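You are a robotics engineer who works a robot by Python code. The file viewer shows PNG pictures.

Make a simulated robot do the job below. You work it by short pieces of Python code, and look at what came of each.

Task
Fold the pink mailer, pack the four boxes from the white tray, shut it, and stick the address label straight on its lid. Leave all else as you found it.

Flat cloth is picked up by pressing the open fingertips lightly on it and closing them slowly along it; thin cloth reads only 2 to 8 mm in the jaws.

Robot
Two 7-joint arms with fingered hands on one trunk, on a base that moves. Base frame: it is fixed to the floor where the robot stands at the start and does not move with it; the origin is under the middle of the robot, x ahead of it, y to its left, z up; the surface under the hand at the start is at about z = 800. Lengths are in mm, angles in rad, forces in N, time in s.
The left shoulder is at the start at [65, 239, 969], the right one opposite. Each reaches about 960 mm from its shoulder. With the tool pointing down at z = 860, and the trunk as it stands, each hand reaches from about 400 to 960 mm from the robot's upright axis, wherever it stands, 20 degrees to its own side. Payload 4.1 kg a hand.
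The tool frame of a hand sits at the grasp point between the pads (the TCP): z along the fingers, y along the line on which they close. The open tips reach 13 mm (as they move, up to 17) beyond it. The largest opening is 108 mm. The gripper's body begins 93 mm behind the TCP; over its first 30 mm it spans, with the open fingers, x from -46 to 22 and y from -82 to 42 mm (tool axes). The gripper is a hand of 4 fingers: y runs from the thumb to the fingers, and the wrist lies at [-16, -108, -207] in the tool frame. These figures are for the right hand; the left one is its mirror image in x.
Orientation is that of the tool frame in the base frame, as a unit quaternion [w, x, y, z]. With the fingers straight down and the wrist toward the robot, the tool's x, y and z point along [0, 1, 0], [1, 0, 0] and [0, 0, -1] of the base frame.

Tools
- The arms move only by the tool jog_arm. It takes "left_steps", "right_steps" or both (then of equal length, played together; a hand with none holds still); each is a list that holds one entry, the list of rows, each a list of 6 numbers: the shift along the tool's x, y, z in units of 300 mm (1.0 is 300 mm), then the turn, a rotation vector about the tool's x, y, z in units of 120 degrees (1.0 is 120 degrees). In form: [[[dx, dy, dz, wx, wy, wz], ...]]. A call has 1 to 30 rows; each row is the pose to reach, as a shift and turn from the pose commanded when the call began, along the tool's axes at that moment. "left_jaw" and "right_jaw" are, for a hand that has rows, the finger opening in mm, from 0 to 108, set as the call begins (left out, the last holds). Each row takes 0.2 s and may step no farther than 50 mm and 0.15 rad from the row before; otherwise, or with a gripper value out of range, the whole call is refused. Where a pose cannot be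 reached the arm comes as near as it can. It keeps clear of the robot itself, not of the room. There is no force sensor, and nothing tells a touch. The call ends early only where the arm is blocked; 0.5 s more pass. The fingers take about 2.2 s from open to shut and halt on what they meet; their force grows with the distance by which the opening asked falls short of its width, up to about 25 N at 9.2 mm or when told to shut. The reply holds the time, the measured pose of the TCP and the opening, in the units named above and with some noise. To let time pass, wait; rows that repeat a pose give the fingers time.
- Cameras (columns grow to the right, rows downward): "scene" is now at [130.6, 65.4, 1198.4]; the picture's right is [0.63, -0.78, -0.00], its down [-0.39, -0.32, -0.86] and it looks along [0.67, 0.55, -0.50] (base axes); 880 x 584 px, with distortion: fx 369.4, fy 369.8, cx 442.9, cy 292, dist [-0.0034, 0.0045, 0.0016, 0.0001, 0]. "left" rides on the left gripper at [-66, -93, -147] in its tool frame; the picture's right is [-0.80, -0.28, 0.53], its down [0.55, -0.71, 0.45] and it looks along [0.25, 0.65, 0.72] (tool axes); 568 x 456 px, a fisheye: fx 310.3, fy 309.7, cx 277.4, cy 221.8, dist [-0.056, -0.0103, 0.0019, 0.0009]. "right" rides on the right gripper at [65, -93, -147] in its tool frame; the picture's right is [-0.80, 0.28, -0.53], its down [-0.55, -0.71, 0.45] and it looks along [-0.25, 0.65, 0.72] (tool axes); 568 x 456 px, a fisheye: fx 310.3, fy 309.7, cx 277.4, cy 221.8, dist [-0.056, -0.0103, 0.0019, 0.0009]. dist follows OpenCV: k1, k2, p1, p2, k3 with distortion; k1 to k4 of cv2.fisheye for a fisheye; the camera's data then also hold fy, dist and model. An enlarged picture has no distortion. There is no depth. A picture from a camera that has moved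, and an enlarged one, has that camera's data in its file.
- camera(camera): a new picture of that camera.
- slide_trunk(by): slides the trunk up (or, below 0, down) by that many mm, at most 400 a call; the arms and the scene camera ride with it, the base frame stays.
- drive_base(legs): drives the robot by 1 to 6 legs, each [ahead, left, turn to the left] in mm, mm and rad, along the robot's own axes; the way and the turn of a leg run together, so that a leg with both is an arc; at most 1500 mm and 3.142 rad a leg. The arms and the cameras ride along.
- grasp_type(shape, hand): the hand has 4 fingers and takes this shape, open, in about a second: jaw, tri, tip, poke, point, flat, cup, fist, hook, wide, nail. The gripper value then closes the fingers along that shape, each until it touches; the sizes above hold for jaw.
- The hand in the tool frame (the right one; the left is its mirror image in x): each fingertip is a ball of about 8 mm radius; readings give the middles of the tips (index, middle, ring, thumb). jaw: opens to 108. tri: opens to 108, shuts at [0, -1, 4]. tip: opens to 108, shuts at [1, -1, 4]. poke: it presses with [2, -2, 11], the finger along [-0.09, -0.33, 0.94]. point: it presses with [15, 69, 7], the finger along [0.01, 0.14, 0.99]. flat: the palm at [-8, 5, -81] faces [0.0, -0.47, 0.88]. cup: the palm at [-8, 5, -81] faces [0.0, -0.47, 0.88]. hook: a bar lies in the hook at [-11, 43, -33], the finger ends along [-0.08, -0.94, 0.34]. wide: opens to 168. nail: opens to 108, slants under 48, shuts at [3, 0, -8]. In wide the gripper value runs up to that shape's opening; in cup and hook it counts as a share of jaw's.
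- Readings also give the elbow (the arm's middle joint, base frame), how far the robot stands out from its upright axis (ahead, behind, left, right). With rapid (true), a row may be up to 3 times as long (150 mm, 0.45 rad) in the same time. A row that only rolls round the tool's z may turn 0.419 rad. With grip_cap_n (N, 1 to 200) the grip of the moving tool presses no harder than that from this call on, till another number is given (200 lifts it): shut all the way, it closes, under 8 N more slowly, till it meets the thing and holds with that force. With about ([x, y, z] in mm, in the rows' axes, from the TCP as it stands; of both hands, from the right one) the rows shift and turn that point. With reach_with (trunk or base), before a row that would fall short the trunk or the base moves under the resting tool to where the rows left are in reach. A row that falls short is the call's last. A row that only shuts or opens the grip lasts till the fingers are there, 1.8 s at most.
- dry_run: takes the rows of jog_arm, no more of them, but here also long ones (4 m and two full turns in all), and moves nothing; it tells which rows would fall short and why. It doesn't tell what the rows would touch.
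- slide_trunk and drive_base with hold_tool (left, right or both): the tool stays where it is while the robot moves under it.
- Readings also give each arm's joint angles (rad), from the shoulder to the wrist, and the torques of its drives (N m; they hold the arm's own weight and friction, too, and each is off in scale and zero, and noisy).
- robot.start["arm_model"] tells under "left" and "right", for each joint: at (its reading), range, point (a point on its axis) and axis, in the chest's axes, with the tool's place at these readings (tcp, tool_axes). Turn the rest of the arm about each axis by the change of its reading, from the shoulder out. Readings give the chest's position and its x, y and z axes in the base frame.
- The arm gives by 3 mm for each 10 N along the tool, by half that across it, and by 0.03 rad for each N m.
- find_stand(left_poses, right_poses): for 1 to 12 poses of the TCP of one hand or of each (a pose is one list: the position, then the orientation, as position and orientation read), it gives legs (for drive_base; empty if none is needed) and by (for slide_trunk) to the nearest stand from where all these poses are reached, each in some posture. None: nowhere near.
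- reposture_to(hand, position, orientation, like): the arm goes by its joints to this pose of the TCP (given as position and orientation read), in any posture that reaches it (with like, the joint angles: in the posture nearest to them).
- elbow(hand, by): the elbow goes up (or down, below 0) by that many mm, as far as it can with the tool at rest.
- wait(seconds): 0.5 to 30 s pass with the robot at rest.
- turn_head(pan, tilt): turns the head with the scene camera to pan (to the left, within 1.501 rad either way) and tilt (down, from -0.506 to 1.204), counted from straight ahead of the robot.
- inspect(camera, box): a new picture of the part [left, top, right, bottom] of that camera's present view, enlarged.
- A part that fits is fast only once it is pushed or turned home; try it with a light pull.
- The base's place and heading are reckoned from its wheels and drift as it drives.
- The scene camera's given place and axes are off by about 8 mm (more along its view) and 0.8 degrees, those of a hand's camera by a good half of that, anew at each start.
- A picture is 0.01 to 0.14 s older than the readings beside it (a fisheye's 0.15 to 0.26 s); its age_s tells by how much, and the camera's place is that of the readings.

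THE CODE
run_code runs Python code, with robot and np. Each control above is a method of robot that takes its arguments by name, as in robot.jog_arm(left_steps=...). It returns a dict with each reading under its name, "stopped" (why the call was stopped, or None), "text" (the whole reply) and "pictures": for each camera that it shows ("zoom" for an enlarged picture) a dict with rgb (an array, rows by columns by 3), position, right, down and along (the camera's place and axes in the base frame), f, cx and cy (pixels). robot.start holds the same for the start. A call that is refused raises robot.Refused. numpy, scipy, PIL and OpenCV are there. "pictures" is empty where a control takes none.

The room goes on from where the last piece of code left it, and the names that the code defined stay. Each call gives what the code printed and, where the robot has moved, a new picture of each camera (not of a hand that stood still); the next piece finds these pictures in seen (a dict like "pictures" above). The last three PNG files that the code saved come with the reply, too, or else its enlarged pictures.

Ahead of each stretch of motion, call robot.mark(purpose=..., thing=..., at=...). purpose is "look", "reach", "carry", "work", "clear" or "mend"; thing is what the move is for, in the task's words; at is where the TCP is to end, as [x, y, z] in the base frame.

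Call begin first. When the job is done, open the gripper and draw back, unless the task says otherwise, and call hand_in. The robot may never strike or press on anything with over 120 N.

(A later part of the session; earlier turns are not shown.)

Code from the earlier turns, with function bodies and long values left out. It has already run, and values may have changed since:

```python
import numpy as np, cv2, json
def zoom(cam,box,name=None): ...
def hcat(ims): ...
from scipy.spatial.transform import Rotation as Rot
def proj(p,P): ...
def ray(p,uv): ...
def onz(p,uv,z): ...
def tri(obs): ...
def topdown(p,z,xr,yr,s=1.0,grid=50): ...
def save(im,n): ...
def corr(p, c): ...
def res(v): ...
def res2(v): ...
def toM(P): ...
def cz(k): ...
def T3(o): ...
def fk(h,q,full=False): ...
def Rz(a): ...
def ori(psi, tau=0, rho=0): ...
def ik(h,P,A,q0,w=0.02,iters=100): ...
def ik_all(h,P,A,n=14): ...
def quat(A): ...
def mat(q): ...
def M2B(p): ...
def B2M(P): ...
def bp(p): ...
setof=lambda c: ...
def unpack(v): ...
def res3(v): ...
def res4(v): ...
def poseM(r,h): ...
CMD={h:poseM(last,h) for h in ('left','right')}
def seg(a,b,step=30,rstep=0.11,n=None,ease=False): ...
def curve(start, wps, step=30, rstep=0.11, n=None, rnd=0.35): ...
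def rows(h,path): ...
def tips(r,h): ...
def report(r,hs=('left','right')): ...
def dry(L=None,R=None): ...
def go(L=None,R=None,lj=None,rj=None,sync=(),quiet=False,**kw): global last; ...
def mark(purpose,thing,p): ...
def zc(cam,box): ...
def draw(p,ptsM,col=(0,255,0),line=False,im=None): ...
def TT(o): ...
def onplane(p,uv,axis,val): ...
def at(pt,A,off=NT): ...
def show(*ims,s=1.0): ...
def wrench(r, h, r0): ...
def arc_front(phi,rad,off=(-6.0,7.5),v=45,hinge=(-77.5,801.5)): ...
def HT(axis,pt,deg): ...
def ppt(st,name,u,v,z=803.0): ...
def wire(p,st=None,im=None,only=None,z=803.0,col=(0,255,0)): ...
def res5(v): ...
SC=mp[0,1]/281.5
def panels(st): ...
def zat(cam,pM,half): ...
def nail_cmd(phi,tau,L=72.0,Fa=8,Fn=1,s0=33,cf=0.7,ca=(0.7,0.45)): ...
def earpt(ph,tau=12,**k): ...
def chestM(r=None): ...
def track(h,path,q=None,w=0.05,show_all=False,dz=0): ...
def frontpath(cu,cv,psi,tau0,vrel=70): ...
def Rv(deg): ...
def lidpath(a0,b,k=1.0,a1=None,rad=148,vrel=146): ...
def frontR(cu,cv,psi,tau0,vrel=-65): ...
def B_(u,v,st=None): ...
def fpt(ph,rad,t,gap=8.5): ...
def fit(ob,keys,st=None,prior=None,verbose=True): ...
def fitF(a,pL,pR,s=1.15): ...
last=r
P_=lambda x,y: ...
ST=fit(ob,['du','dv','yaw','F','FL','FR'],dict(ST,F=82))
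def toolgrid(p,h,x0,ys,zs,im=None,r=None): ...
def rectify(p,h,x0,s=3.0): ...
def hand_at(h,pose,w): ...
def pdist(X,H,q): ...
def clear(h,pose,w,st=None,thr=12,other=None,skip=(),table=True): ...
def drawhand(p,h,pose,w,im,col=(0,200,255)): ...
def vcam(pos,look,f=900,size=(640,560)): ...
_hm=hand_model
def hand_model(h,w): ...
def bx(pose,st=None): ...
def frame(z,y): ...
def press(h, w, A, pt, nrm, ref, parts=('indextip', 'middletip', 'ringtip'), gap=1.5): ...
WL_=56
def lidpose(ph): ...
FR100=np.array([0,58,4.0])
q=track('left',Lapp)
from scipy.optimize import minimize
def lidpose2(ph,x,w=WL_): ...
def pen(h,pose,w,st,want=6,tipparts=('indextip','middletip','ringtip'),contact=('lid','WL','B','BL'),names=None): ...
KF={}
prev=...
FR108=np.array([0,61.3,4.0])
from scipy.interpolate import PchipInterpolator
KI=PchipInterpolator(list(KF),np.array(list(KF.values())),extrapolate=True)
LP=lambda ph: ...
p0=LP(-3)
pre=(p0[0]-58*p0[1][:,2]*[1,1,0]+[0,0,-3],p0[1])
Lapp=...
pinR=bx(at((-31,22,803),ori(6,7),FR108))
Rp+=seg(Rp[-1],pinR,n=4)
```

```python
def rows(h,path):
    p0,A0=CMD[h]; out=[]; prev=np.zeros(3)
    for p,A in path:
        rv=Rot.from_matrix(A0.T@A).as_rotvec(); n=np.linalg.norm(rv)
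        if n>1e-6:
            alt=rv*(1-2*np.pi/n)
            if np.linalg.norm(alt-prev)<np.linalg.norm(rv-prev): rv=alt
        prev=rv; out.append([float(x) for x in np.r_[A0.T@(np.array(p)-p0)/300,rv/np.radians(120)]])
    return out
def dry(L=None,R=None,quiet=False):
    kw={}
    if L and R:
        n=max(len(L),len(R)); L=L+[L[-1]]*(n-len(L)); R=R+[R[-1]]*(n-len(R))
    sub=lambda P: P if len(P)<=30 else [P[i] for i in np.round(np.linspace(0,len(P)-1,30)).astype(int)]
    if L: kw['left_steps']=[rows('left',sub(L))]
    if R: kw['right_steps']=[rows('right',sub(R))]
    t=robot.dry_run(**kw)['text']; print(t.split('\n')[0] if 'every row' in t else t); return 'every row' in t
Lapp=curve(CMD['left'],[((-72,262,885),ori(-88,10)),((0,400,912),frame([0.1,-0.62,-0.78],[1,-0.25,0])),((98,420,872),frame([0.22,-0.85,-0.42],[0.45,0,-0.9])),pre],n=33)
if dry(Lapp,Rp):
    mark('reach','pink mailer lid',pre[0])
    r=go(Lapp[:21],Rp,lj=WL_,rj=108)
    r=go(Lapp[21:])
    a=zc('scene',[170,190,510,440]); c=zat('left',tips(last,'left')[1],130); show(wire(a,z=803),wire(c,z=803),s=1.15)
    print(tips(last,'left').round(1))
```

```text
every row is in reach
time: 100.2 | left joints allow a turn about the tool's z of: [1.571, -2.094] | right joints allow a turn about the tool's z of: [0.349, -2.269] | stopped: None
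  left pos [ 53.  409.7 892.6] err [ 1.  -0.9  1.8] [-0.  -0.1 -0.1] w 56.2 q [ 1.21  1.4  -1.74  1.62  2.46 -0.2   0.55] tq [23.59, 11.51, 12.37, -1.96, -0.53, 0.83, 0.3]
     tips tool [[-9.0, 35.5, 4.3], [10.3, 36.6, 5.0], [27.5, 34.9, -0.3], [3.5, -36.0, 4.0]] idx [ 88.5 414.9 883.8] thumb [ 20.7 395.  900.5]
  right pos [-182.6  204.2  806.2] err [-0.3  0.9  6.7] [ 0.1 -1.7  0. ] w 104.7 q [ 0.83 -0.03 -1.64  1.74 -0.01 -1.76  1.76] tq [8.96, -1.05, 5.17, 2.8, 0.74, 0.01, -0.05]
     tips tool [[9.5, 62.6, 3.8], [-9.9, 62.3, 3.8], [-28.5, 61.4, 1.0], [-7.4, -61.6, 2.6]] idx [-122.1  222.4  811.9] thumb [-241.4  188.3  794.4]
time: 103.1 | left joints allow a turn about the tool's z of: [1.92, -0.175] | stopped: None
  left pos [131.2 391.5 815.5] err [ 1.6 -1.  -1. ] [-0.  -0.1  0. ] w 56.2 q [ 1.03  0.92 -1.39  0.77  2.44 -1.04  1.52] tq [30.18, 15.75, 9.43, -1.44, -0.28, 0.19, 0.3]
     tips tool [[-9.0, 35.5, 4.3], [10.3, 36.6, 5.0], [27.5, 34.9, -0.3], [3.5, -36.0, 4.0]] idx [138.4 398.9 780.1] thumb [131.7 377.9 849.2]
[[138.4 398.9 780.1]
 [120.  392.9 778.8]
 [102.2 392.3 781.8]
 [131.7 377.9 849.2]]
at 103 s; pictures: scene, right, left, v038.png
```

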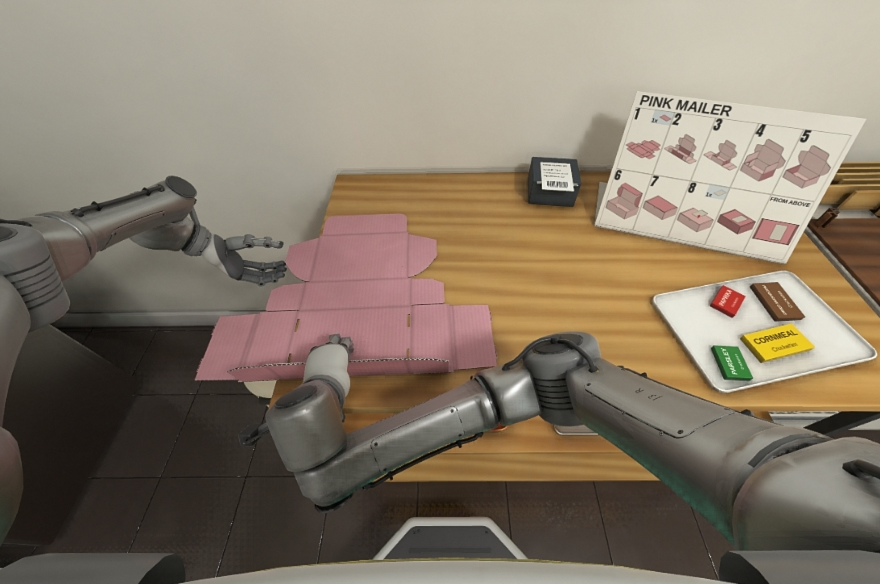

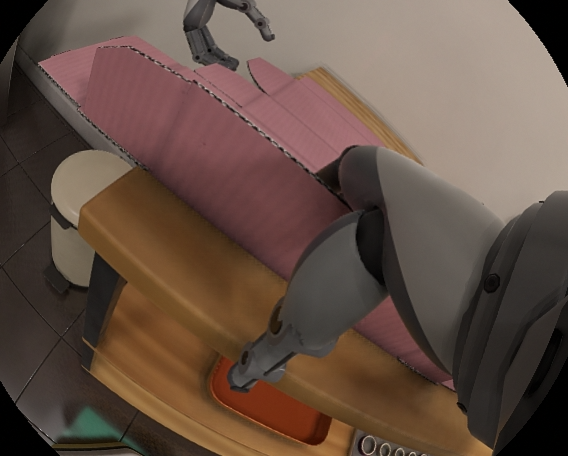

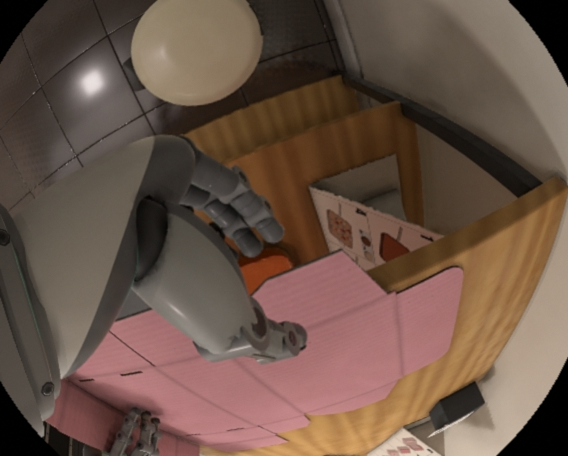

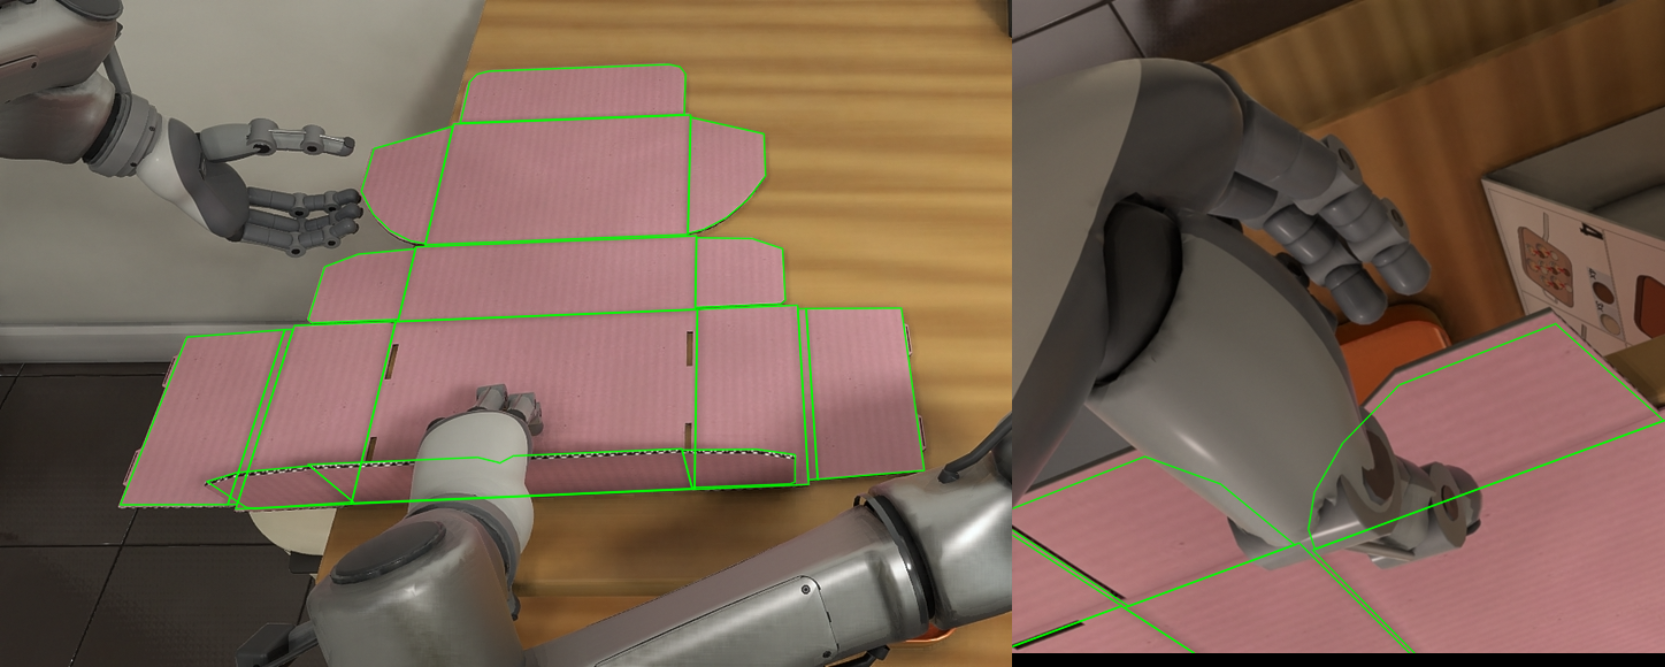

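```python
phs=[1,6,13,21,29,37,45,53,61,69,77,85,92]
Lp=seg(CMD['left'],LP(-3),n=4,ease=True)+[LP(p) for p in phs]
rest=[LP(p) for p in (99,106,113,119,125,130,134)]
if dry(Lp+rest):
    mark('work','pink mailer back wall',Lp[-1][0])
    r=go(Lp); report(r,['right'])
    a=zc('scene',[170,150,510,440]); c=zat('right',bx(((77,60,900),np.eye(3)))[0],150); st=dict(ST,B=90); show(wire(a,st,z=803),wire(c,st,z=803),s=1.15)
```

```text
every row is in reach
Traceback (most recent call last):
  File "code63", line 7, in <module>
    r=go(Lp); report(r,['right'])
  File "code22", line 56, in go
    r=robot.jog_arm(**k); last=r
Refused: row 13 steps farther than a row can; nothing moved
at 103 s; pictures: scene
```

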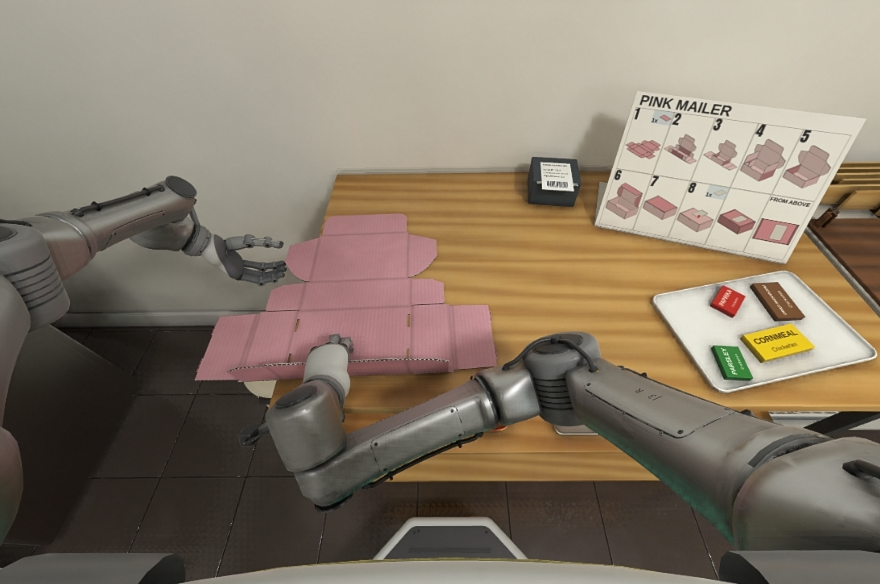

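```python
def dense(start,path,step=46,rstep=0.14):
    out=[]; a=start
    for b in path: out+=seg(a,b,step=step,rstep=rstep); a=b
    return out
phs=[1,6,13,21,29,37,44,51,57,63,69,75,81,87,92]
Lp=dense(CMD['left'],seg(CMD['left'],LP(-3),n=4,ease=True)+[LP(p) for p in phs]); print(len(Lp))
mark('work','pink mailer back wall',Lp[-1][0])
r=go(Lp); report(r,['right'])
a=zc('scene',[170,150,510,440]); c=zat('right',bx(((77,60,900),np.eye(3)))[0],150); st=dict(ST,B=90); show(wire(a,st,z=803),wire(c,st,z=803),s=1.15)
```

```text
20
time: 107.5 | left joints allow a turn about the tool's z of: [2.094, -2.967] | stopped: None
  left pos [-39.1 303.2 938.8] err [ 0.8 -2.7  0.3] [ 0.2 -0.2 -0.2] w 56.1 q [ 0.31  1.39 -0.64  1.91  2.45 -0.36  0.3 ] tq [13.83, 19.63, 13.26, 1.79, -0.11, 0.16, 0.15]
     tips tool [[-9.0, 35.5, 4.3], [10.3, 36.6, 5.0], [27.9, 35.5, -0.2], [3.5, -36.0, 4.0]] idx [ -2.6 298.5 937.7] thumb [-75.  298.3 942.6]
time: 107.5 | left joints allow a turn about the tool's z of: [2.094, -2.967] | stopped: None
  right pos [-182.4  203.6  806.2] err [-0.1  0.4  6.7] [ 0.2 -1.6  0.1] w 104.7 q [ 0.83 -0.03 -1.63  1.75 -0.   -1.77  1.75] tq [9.05, -1.76, 4.88, 2.61, 0.77, -0.11, 0.07]
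     tips tool [[9.5, 62.6, 3.8], [-9.9, 62.3, 3.8], [-28.5, 61.4, 1.0], [-7.4, -61.6, 2.6]] idx [-121.9  221.9  811.8] thumb [-241.2  187.7  794.4]
at 107 s; pictures: scene, left, v039.png
```

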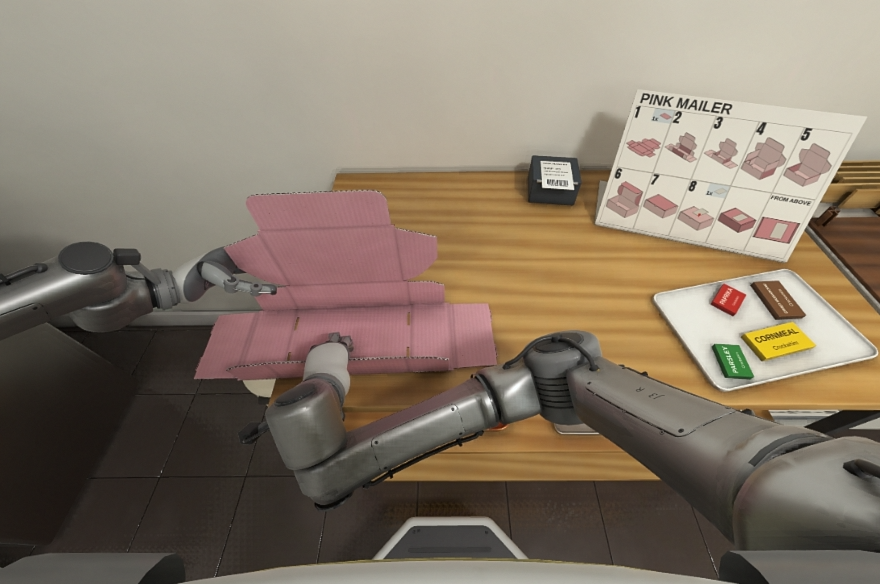

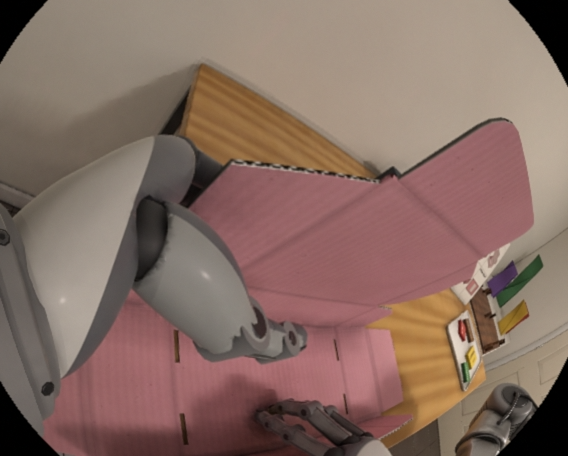

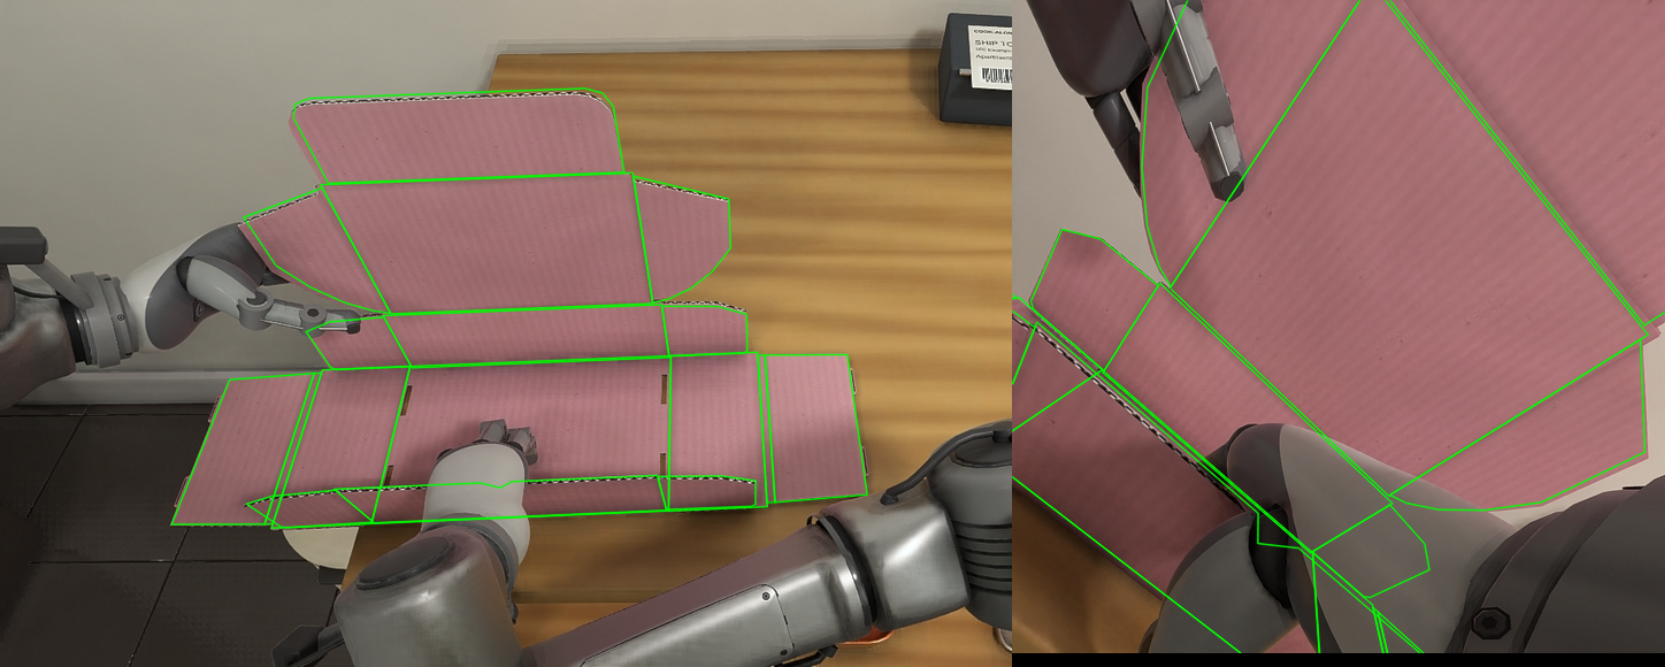

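```python
Lp=dense(CMD['left'],[LP(p) for p in (98,105,112,119,125,130,133)])
mark('work','pink mailer back wall',Lp[-1][0])
r=go(Lp); report(r,['right'])
a=zc('scene',[130,190,510,470]); c=zat('right',bx(((20,60,900),np.eye(3)))[0],150); st=dict(ST,B=131); show(wire(a,st,z=803),wire(c,st,z=803),s=1.15)
```

```text
time: 109.2 | left joints allow a turn about the tool's z of: [2.967, -0.524] | stopped: None
  left pos [-120.   304.1  897.7] err [-0.  -0.6 -0.1] [ 0.3 -0.3 -0.1] w 56.1 q [-0.17  1.11 -0.15  1.95  2.42 -0.53 -0.34] tq [8.62, 17.61, 11.39, 3.76, 0.07, -0.1, 0.2]
     tips tool [[-9.0, 35.5, 4.3], [10.3, 36.6, 5.0], [27.6, 36.1, 0.1], [3.5, -36.0, 4.0]] idx [-87.3 294.5 911.8] thumb [-154.1  304.   885. ]
time: 109.2 | left joints allow a turn about the tool's z of: [2.967, -0.524] | stopped: None
  right pos [-182.7  204.   806.5] err [-0.4  0.7  7. ] [ 0.1 -1.7  0.1] w 105.2 q [ 0.83 -0.03 -1.63  1.74 -0.   -1.77  1.75] tq [8.86, -1.74, 5.25, 2.41, 0.9, 0.0, -0.02]
     tips tool [[9.5, 62.6, 3.8], [-9.9, 62.3, 3.8], [-28.5, 61.4, 1.0], [-7.4, -61.6, 2.6]] idx [-122.2  222.3  812.2] thumb [-241.5  188.   794.6]
at 109 s; pictures: scene, left, v040.png
```

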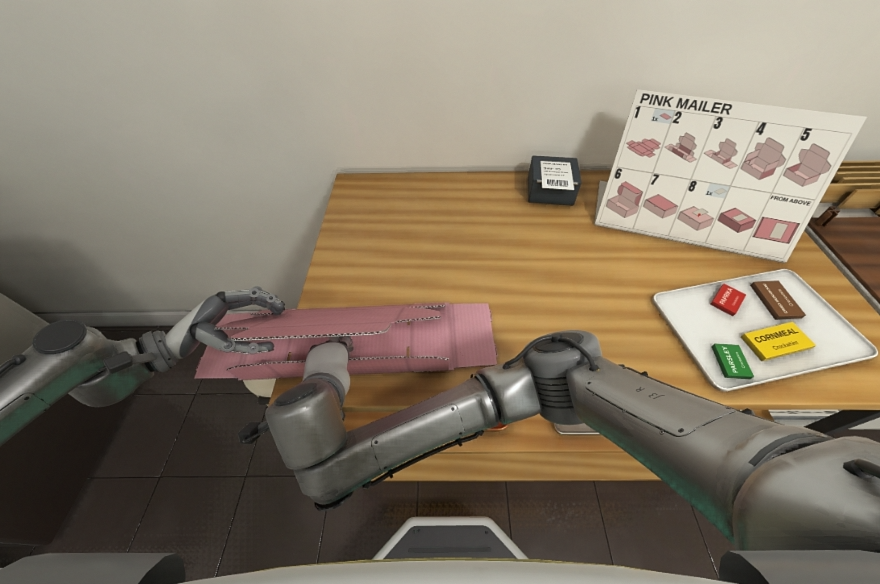

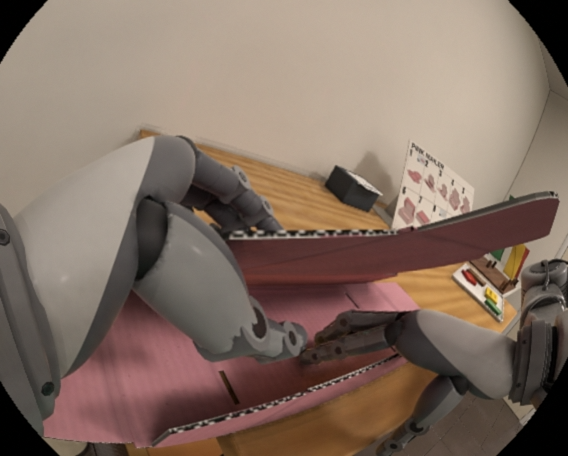

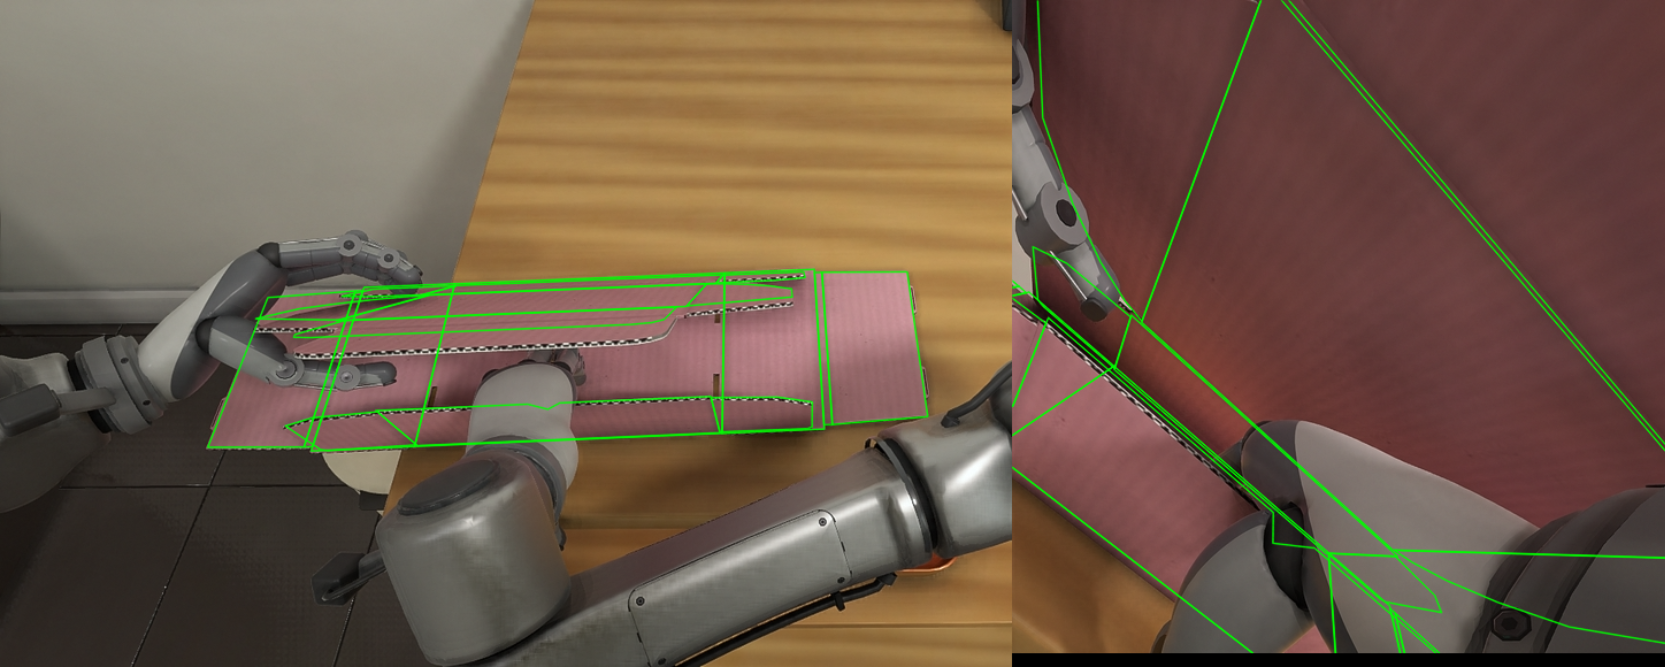

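```python
robot.wait(seconds=12)
Lp=dense(CMD['left'],[LP(p) for p in (129,122,114,106,98,91,85,79,74,70)])
r=go(Lp); report(r,['right'])
a=zc('scene',[170,150,510,440]); c=zat('left',bx(((77,60,900),np.eye(3)))[0],150); st=dict(ST,B=84); show(wire(a,st,z=803),wire(c,st,z=803),s=1.15)
```

```text
time: 124.2 | left joints allow a turn about the tool's z of: [2.269, -2.094] | stopped: None
  left pos [ 19.  307.2 944.5] err [-0.1 -1.   0.3] [-0.2 -0.1  0. ] w 55.6 q [ 0.77  1.4  -1.09  1.78  2.33 -0.45  0.94] tq [20.99, 16.86, 15.18, 0.16, -0.38, 0.7, 0.17]
     tips tool [[-9.0, 35.5, 4.3], [10.3, 36.6, 5.0], [27.1, 35.1, 0.1], [3.5, -36.0, 4.0]] idx [ 51.9 306.6 927.9] thumb [-10.8 298.7 963.7]
time: 124.2 | left joints allow a turn about the tool's z of: [2.269, -2.094] | stopped: None
  right pos [-182.2  204.   806.5] err [0.  0.7 7. ] [ 0.1 -1.7  0.1] w 105.1 q [ 0.83 -0.03 -1.63  1.74 -0.01 -1.77  1.75] tq [8.65, -1.91, 5.16, 2.91, 0.91, -0.09, 0.07]
     tips tool [[9.5, 62.6, 3.8], [-9.9, 62.3, 3.8], [-28.5, 61.4, 1.0], [-7.4, -61.6, 2.6]] idx [-121.8  222.3  812.2] thumb [-241.1  188.   794.6]
at 124 s; pictures: scene, left, v041.png
```

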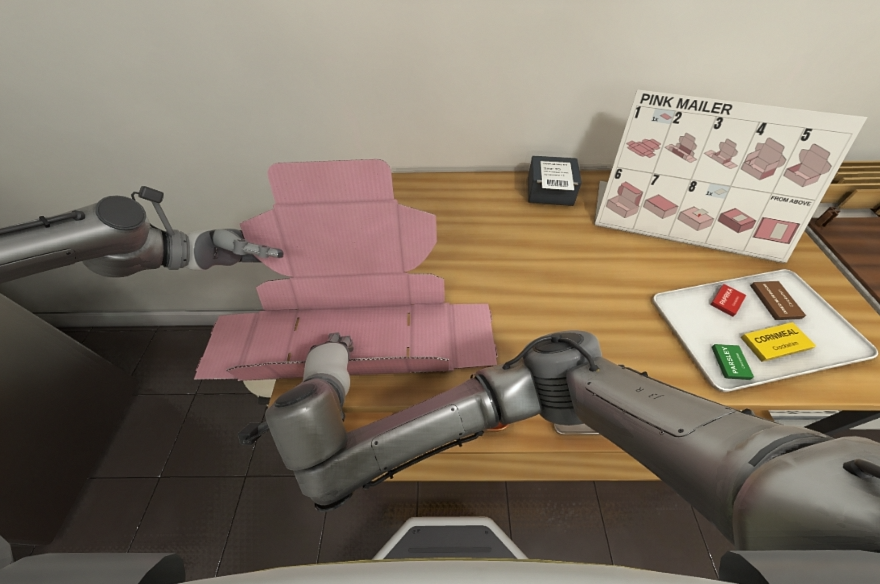

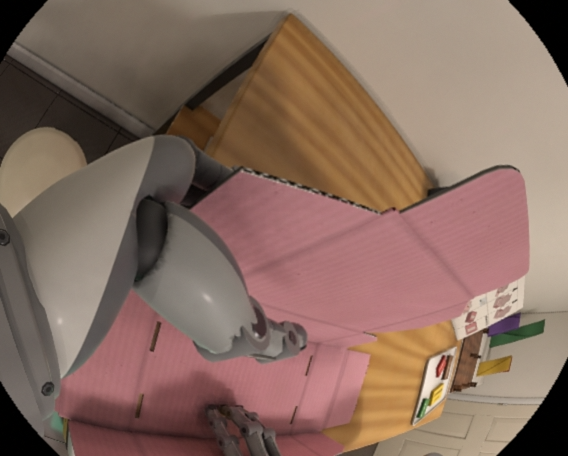

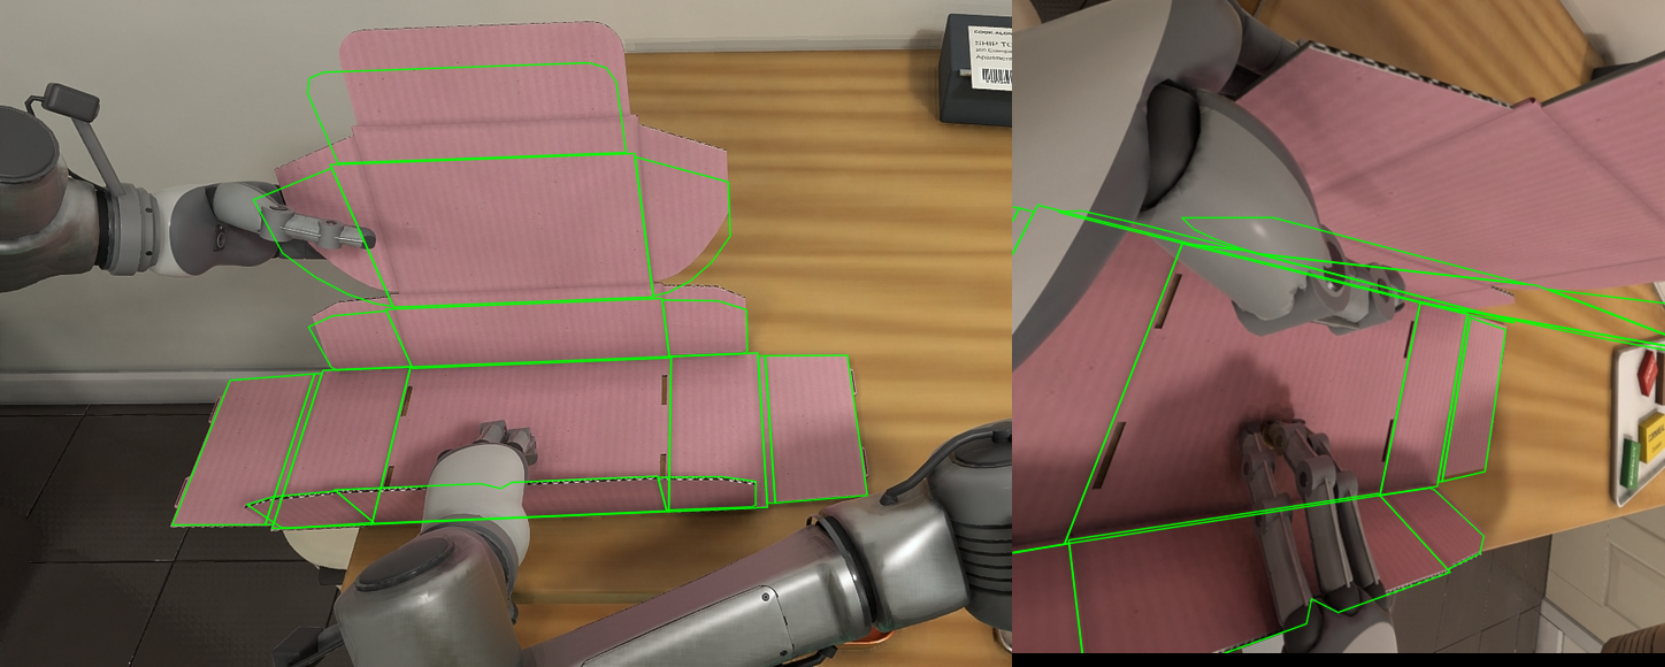

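```python
ob=[(a,'lid',(302,110.5),P_(352,126)),(a,'lid',(302,-110.5),P_(637,116)),(a,'WR',(273.3,-178.2),P_(727,152)),(a,'WL',(273.3,178.2),P_(276,167)),(a,'BR',(136.4,-189.8),P_(746,297)),(a,'BL',(136.4,189.8),P_(313,318)),(a,'BR',(148.6,-164.8),P_(718,286))]
st=fit(ob,['B','lid','WL'],dict(ST,B=70))
d=zat('right',tips(last,'left')[2],50); e=zat('left',tips(last,'left')[2],90); show(draw(d,tips(last,'left'),im=wire(d,st,z=803)),e['rgb'],s=1.2)
print(clear('left',poseM(last,'left'),56,st,thr=20))
```

```text
{'B': 69.6, 'lid': -0.5, 'WL': 2.6} rms mm 1.47
{'lid': 'ringtip 5', 'WL': 'ringtip -1'}
at 124 s; pictures: v042.png
```

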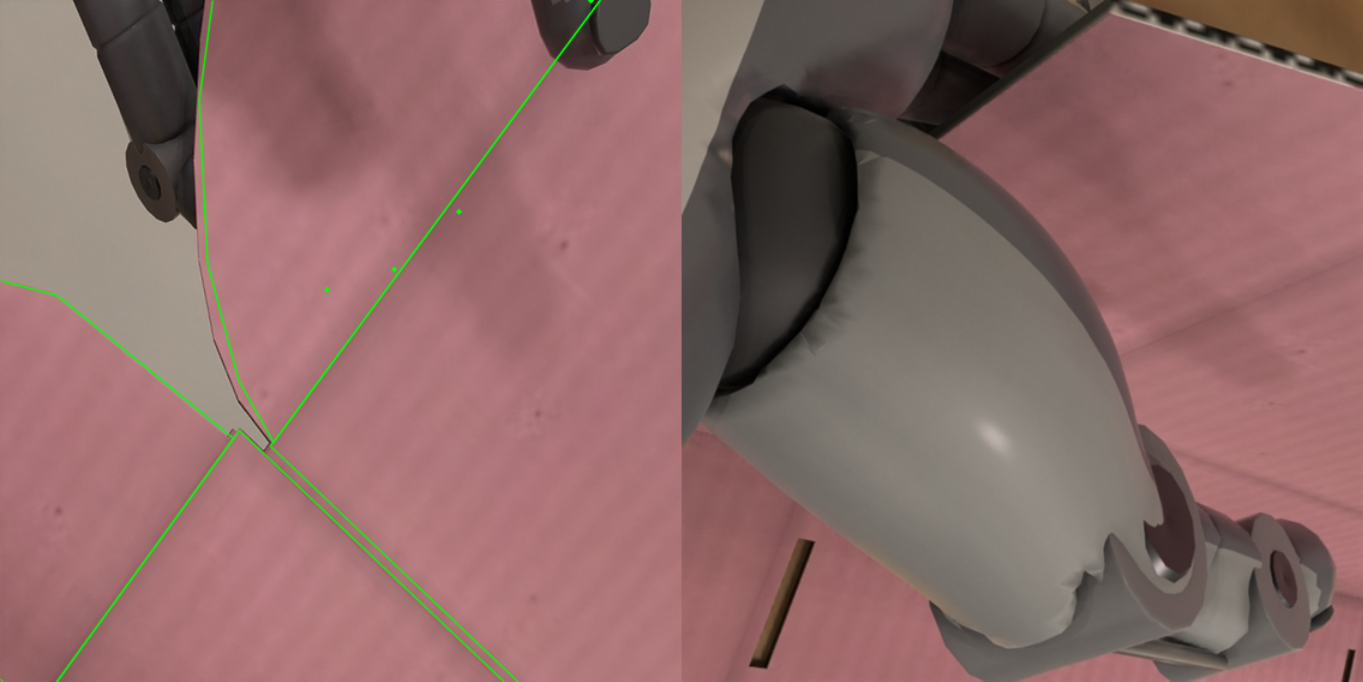

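```python
ph=143; nom=KF[134]+[8,0,1,0,0]; st=dict(ST,B=ph); sg=np.array([12,10,8,8,4])
f=lambda x: pen('left',lidpose2(ph,x),WL_,st,names=('lid','WL','B','BL','F','FL','oL','iL','base'))+np.sum(((x-nom)/sg)**2)*6
KF[143]=minimize(f,nom,method='Powell',options=dict(maxfev=260,xtol=0.3,ftol=0.01)).x
KI=PchipInterpolator(list(KF),np.array(list(KF.values()))); LP=lambda ph: lidpose2(ph,KI(np.clip(ph,-3,143)))
print(KF[143].round(0),clear('left',LP(142),WL_,dict(ST,B=141),thr=15,other=(poseM(last,'right'),108)),clear('right',poseM(last,'right'),108,dict(ST,B=141),thr=20))
Lp=dense(CMD['left'],[LP(p) for p in (75,81,87,94,102,110,118,126,133,138,141.5)])
if dry(Lp):
    mark('work','pink mailer back wall',Lp[-1][0])
    r=go(Lp); report(r,['right'])
    a=zc('scene',[130,190,510,470]); c=zat('left',bx(((20,60,900),np.eye(3)))[0],150); st=dict(ST,B=141); show(wire(a,st,z=803),wire(c,st,z=803),s=1.15)
```

```text
[116.  -9.  24.  95. 123.] {'F': 'thumbtip 12', 'B': 'ringtip 12', 'lid': 'middletip 4', 'FL': 'thumb 6', 'BL': 'ringtip 14', 'WL': 'ringtip -3'} {'base': 'indextip 2', 'F': 'index 5', 'lid': 'palm 6', 'tuck': 'wrist 2', 'table': 'indextip 5'}
every row is in reach
time: 127.1 | left joints allow a turn about the tool's z of: [2.618, -0.873] | stopped: None
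  left pos [-129.8  311.1  882.7] err [ 0.5 -0.3  1.4] [-0.1 -0.5 -0.3] w 55.6 q [-0.13  0.99 -0.08  1.81  2.4  -0.84 -0.48] tq [7.24, 17.06, 9.35, 4.89, -0.05, -0.28, 0.08]
     tips tool [[-9.0, 35.5, 4.3], [10.3, 36.6, 5.0], [26.9, 38.0, 0.1], [3.5, -36.0, 4.0]] idx [-100.6  296.3  899.8] thumb [-162.1  316.4  866.8]
time: 127.1 | left joints allow a turn about the tool's z of: [2.618, -0.873] | stopped: None
  right pos [-181.6  204.8  805.4] err [0.6 1.6 5.9] [ 0.2 -1.8  0. ] w 104.6 q [ 0.83 -0.03 -1.63  1.74 -0.   -1.76  1.75] tq [7.55, -3.07, 4.97, 3.29, 0.99, 0.21, 0.02]
     tips tool [[9.5, 62.6, 3.8], [-8.7, 61.8, 4.4], [-28.5, 61.4, 1.0], [-7.4, -61.6, 2.6]] idx [-121.1  223.   811.2] thumb [-240.5  189.   793.4]
at 127 s; pictures: scene, left, v043.png
```

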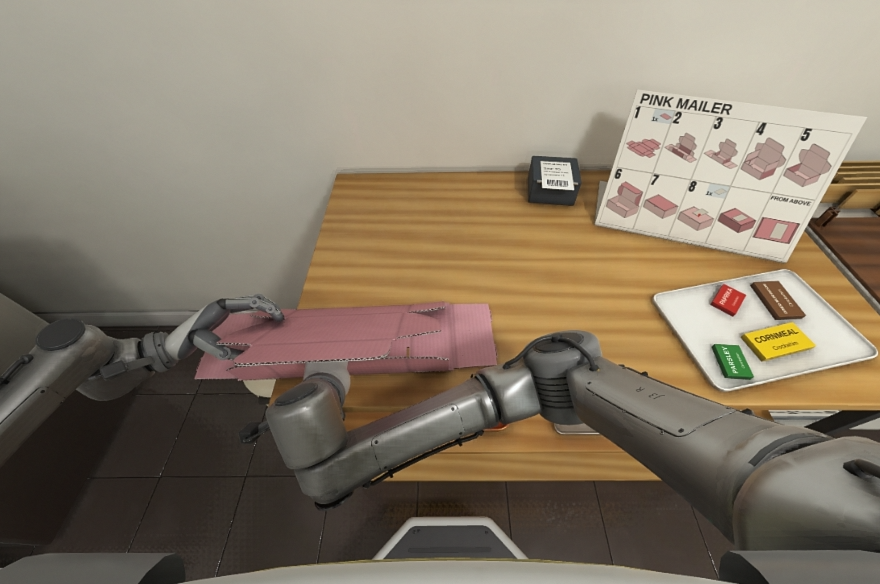

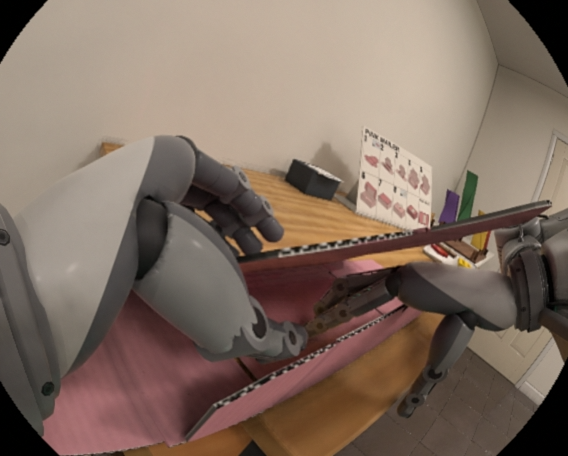

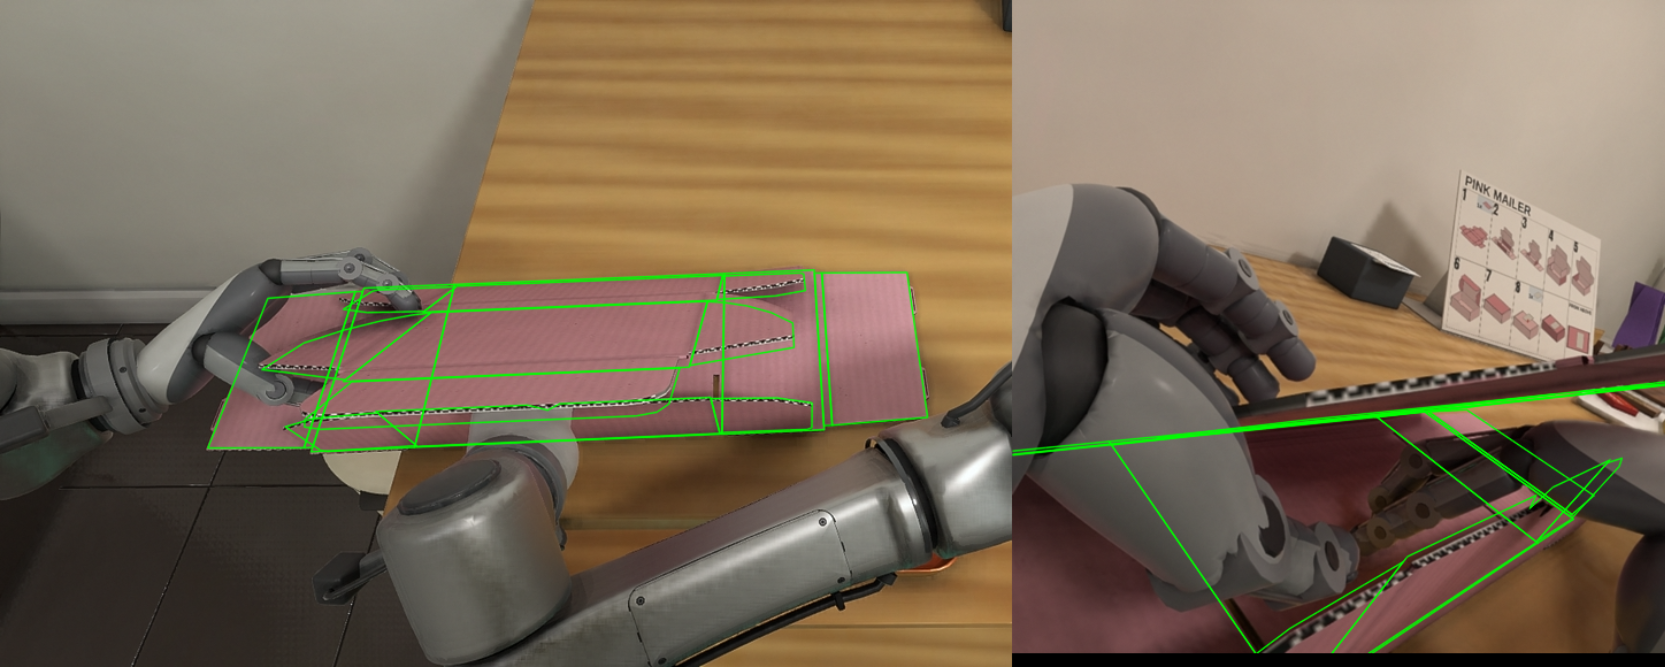

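```python
r=robot.wait(seconds=30); last=r
a0=zc('scene',[130,190,510,470])
Lp=dense(CMD['left'],[LP(p) for p in (137,130,122,114,106,98,91,85,80,76,73)])
r=go(Lp); report(r,['right'])
a=zc('scene',[170,150,510,440]); st=dict(ST,B=84); show(a0['rgb'],wire(a,st,z=803))
```

```text
time: 159.6 | left joints allow a turn about the tool's z of: [2.269, -2.094] | stopped: None
  left pos [ 11.2 307.2 945.5] err [ 0.4 -0.5  0.7] [ 0.  -0.1 -0.3] w 55.6 q [ 0.66  1.39 -0.97  1.81  2.27 -0.44  0.92] tq [20.6, 18.15, 14.71, 1.33, -0.45, 0.69, 0.16]
     tips tool [[-9.0, 35.5, 4.3], [10.3, 36.6, 5.0], [27.0, 36.9, 0.4], [3.5, -36.0, 4.0]] idx [ 45.  306.  930.9] thumb [-19.9 299.2 962.7]
time: 159.6 | left joints allow a turn about the tool's z of: [2.269, -2.094] | stopped: None
  right pos [-181.5  205.1  805.6] err [0.8 1.8 6.1] [ 0.2 -1.8  0. ] w 104.6 q [ 0.83 -0.03 -1.64  1.74 -0.01 -1.76  1.76] tq [7.52, -2.15, 5.02, 3.57, 1.0, 0.15, 0.01]
     tips tool [[9.5, 62.6, 3.8], [-10.4, 61.7, 3.6], [-28.5, 61.4, 1.0], [-7.4, -61.6, 2.6]] idx [-121.   223.3  811.4] thumb [-240.3  189.2  793.6]
at 160 s; pictures: scene, left, v044.png
```

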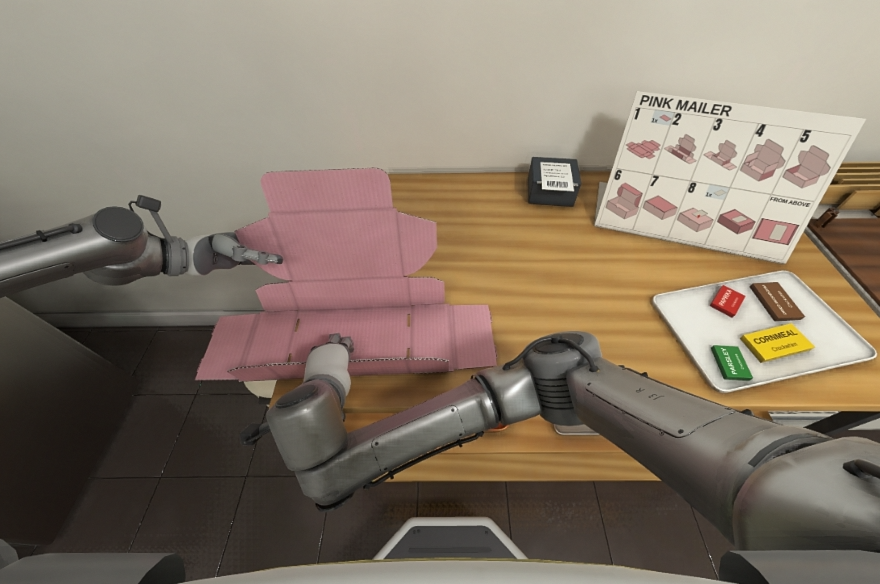

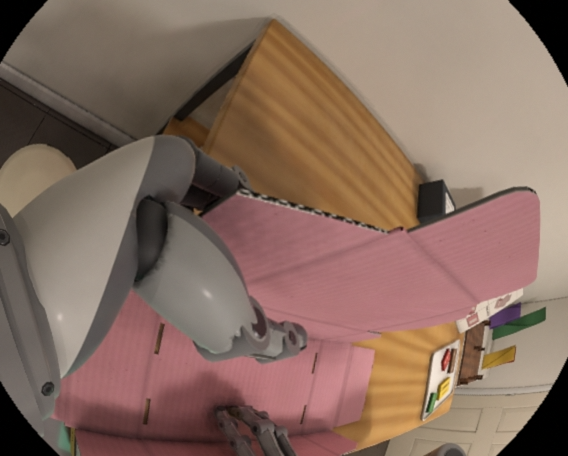

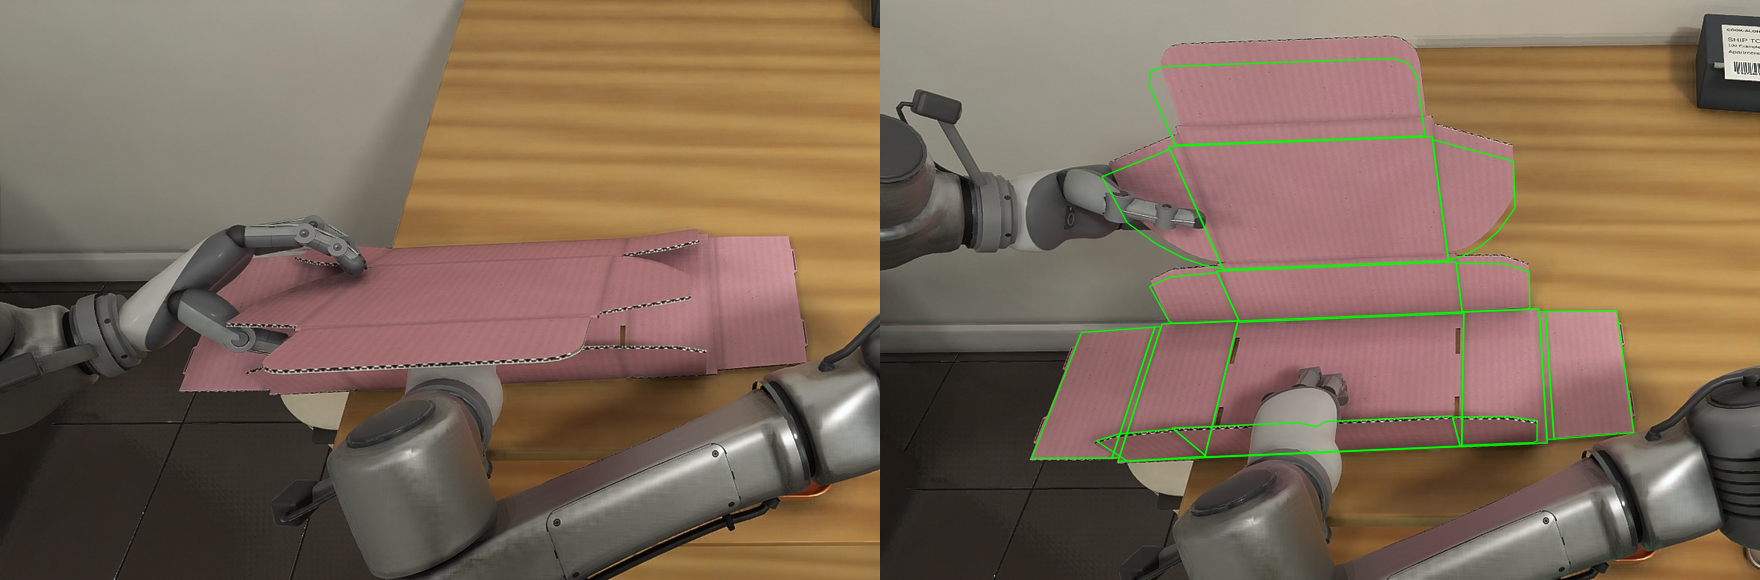

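```python
Q_=lambda x,y:np.array([x-880,y])
ob=[(a,'lid',(302,110.5),Q_(1176,126)),(a,'lid',(302,-110.5),Q_(1434,117)),(a,'WR',(273.3,-178.2),Q_(1513,146)),(a,'WL',(273.3,178.2),Q_(1109,163)),(a,'BR',(136.4,-189.8),Q_(1529,265)),(a,'BL',(136.4,189.8),Q_(1150,283)),(a,'BR',(148.6,-164.8),Q_(1505,255)),
(a,'iL',(-70.7,281.5),Q_(1031,458)),(a,'iR',(70.7,-281.5),Q_(1617,310)),(a,'iR',(-70.7,-281.5),Q_(1634,432))]
st=fit(ob,['B','lid','WL','du','dv','yaw'],dict(ST,B=76))
print(clear('left',poseM(last,'left'),56,st,thr=20))
e=zat('left',tips(last,'left')[1],70); show(wire(e,st,z=803))
```

```text
{'B': 76.9, 'lid': -0.5, 'WL': 4.8, 'du': -89.7, 'dv': 190.7, 'yaw': 2.3} rms mm 1.15
{'lid': 'ringtip 11', 'WL': 'ringtip 8'}
at 160 s; pictures: v045.png
```

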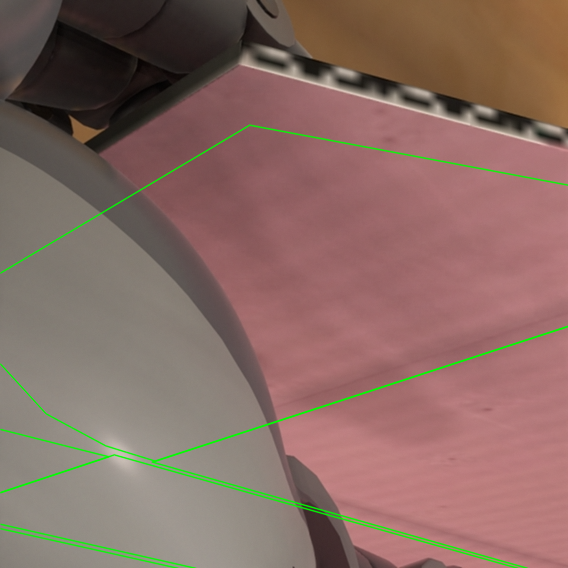

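```python
ST.update(B=76.9,lid=-0.5,WL=1,du=-89.7,dv=190.8,yaw=2.3,FL=0,FR=0)
def touch(h,w,A,st,name,uv,ref,parts,side=1,gap=1.5):
    H=panels(st)[name][0]; pt=(H@[uv[0]*SC,uv[1]*SC,801.5,1])[:3]; nrm=H[:3,2]*side
    return press(h,w,A,pt,nrm,np.array(ref,float),parts,gap)
def hs(b,a=0,roll=90,s=1):
    # hand from the side (s=1: from the left), fingers behind, thumb toward me, tilted down by b
    a,b,roll=np.radians([a,b,roll])
    return Rz(np.radians(ST['yaw']))@frame([np.sin(a)*np.cos(b),-s*np.cos(a)*np.cos(b),-np.sin(b)],[np.sin(roll),0,-np.cos(roll)])
FT=('indextip','middletip','ringtip'); w=56
def earB(be):
    st=dict(ST,BL=be); r_=np.interp(be,[0,50,90],[38,50,56]); A=hs(38,a=np.interp(be,[0,90,140],[0,8,12]))
    return touch('left',w,A,st,'BL',(77.5+47,117.8+r_),(-9,w/2+8,4),FT),st
def earF(be):
    st=dict(ST,FL=be,BL=max(80,be-5)); r_=np.interp(be,[0,50,90],[50,54,54]); A=hs(38,a=np.interp(be,[0,90],[8,0]))
    return touch('left',w,A,st,'FL',(-77.5-40,117.8+r_),(3.5,-w/2-8,4),('thumbtip',)),st
Rnow=(poseM(last,'right'),108)
for be in (-8,10,30,50,70,90,110,125,138):
    p,st=earB(be); print(be,p[0].round(0),clear('left',p,w,st,thr=10,other=Rnow))
for be in (-10,10,30,50,70,90,110,125,138):
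    p,st=earF(be); print(be,p[0].round(0),clear('left',p,w,st,thr=10,other=Rnow))
```

```text
-8 [-30. 356. 840.] {'BL': 'indextip -0'}
10 [-42. 360. 842.] {'BL': 'indextip 0'}
30 [-59. 361. 846.] {'BL': 'indextip -0'}
50 [-76. 355. 849.] {'BL': 'indextip -0'}
70 [-89. 342. 852.] {'BL': 'indextip -0'}
90 [-98. 323. 853.] {'BL': 'indextip -0'}
110 [-97. 303. 853.] {'BL': 'indextip 0'}
125 [-92. 288. 851.] {'BL': 'indextip -0'}
138 [-85. 277. 850.] {'BL': 'indextip 0'}
-10 [-163.  357.  847.] {'FL': 'thumb 0'}
10 [-143.  362.  849.] {'FL': 'thumbtip 0'}
30 [-125.  360.  851.] {'FL': 'thumbtip -0'}
50 [-107.  351.  852.] {'FL': 'thumbtip 0'}
70 [-94. 336. 853.] {'FL': 'thumbtip -0', 'BL': 'indextip 1'}
90 [-87. 318. 853.] {'FL': 'thumbtip -0', 'BL': 'indextip -7'}
110 [-87. 299. 853.] {'FL': 'thumbtip -0', 'BL': 'indextip -9'}
125 [-91. 285. 853.] {'FL': 'thumbtip -0', 'BL': 'indextip -9'}
138 [-97. 275. 852.] {'FL': 'thumbtip -0', 'BL': 'indextip -2'}
at 160 s; pictures: none, as the robot has not moved
```

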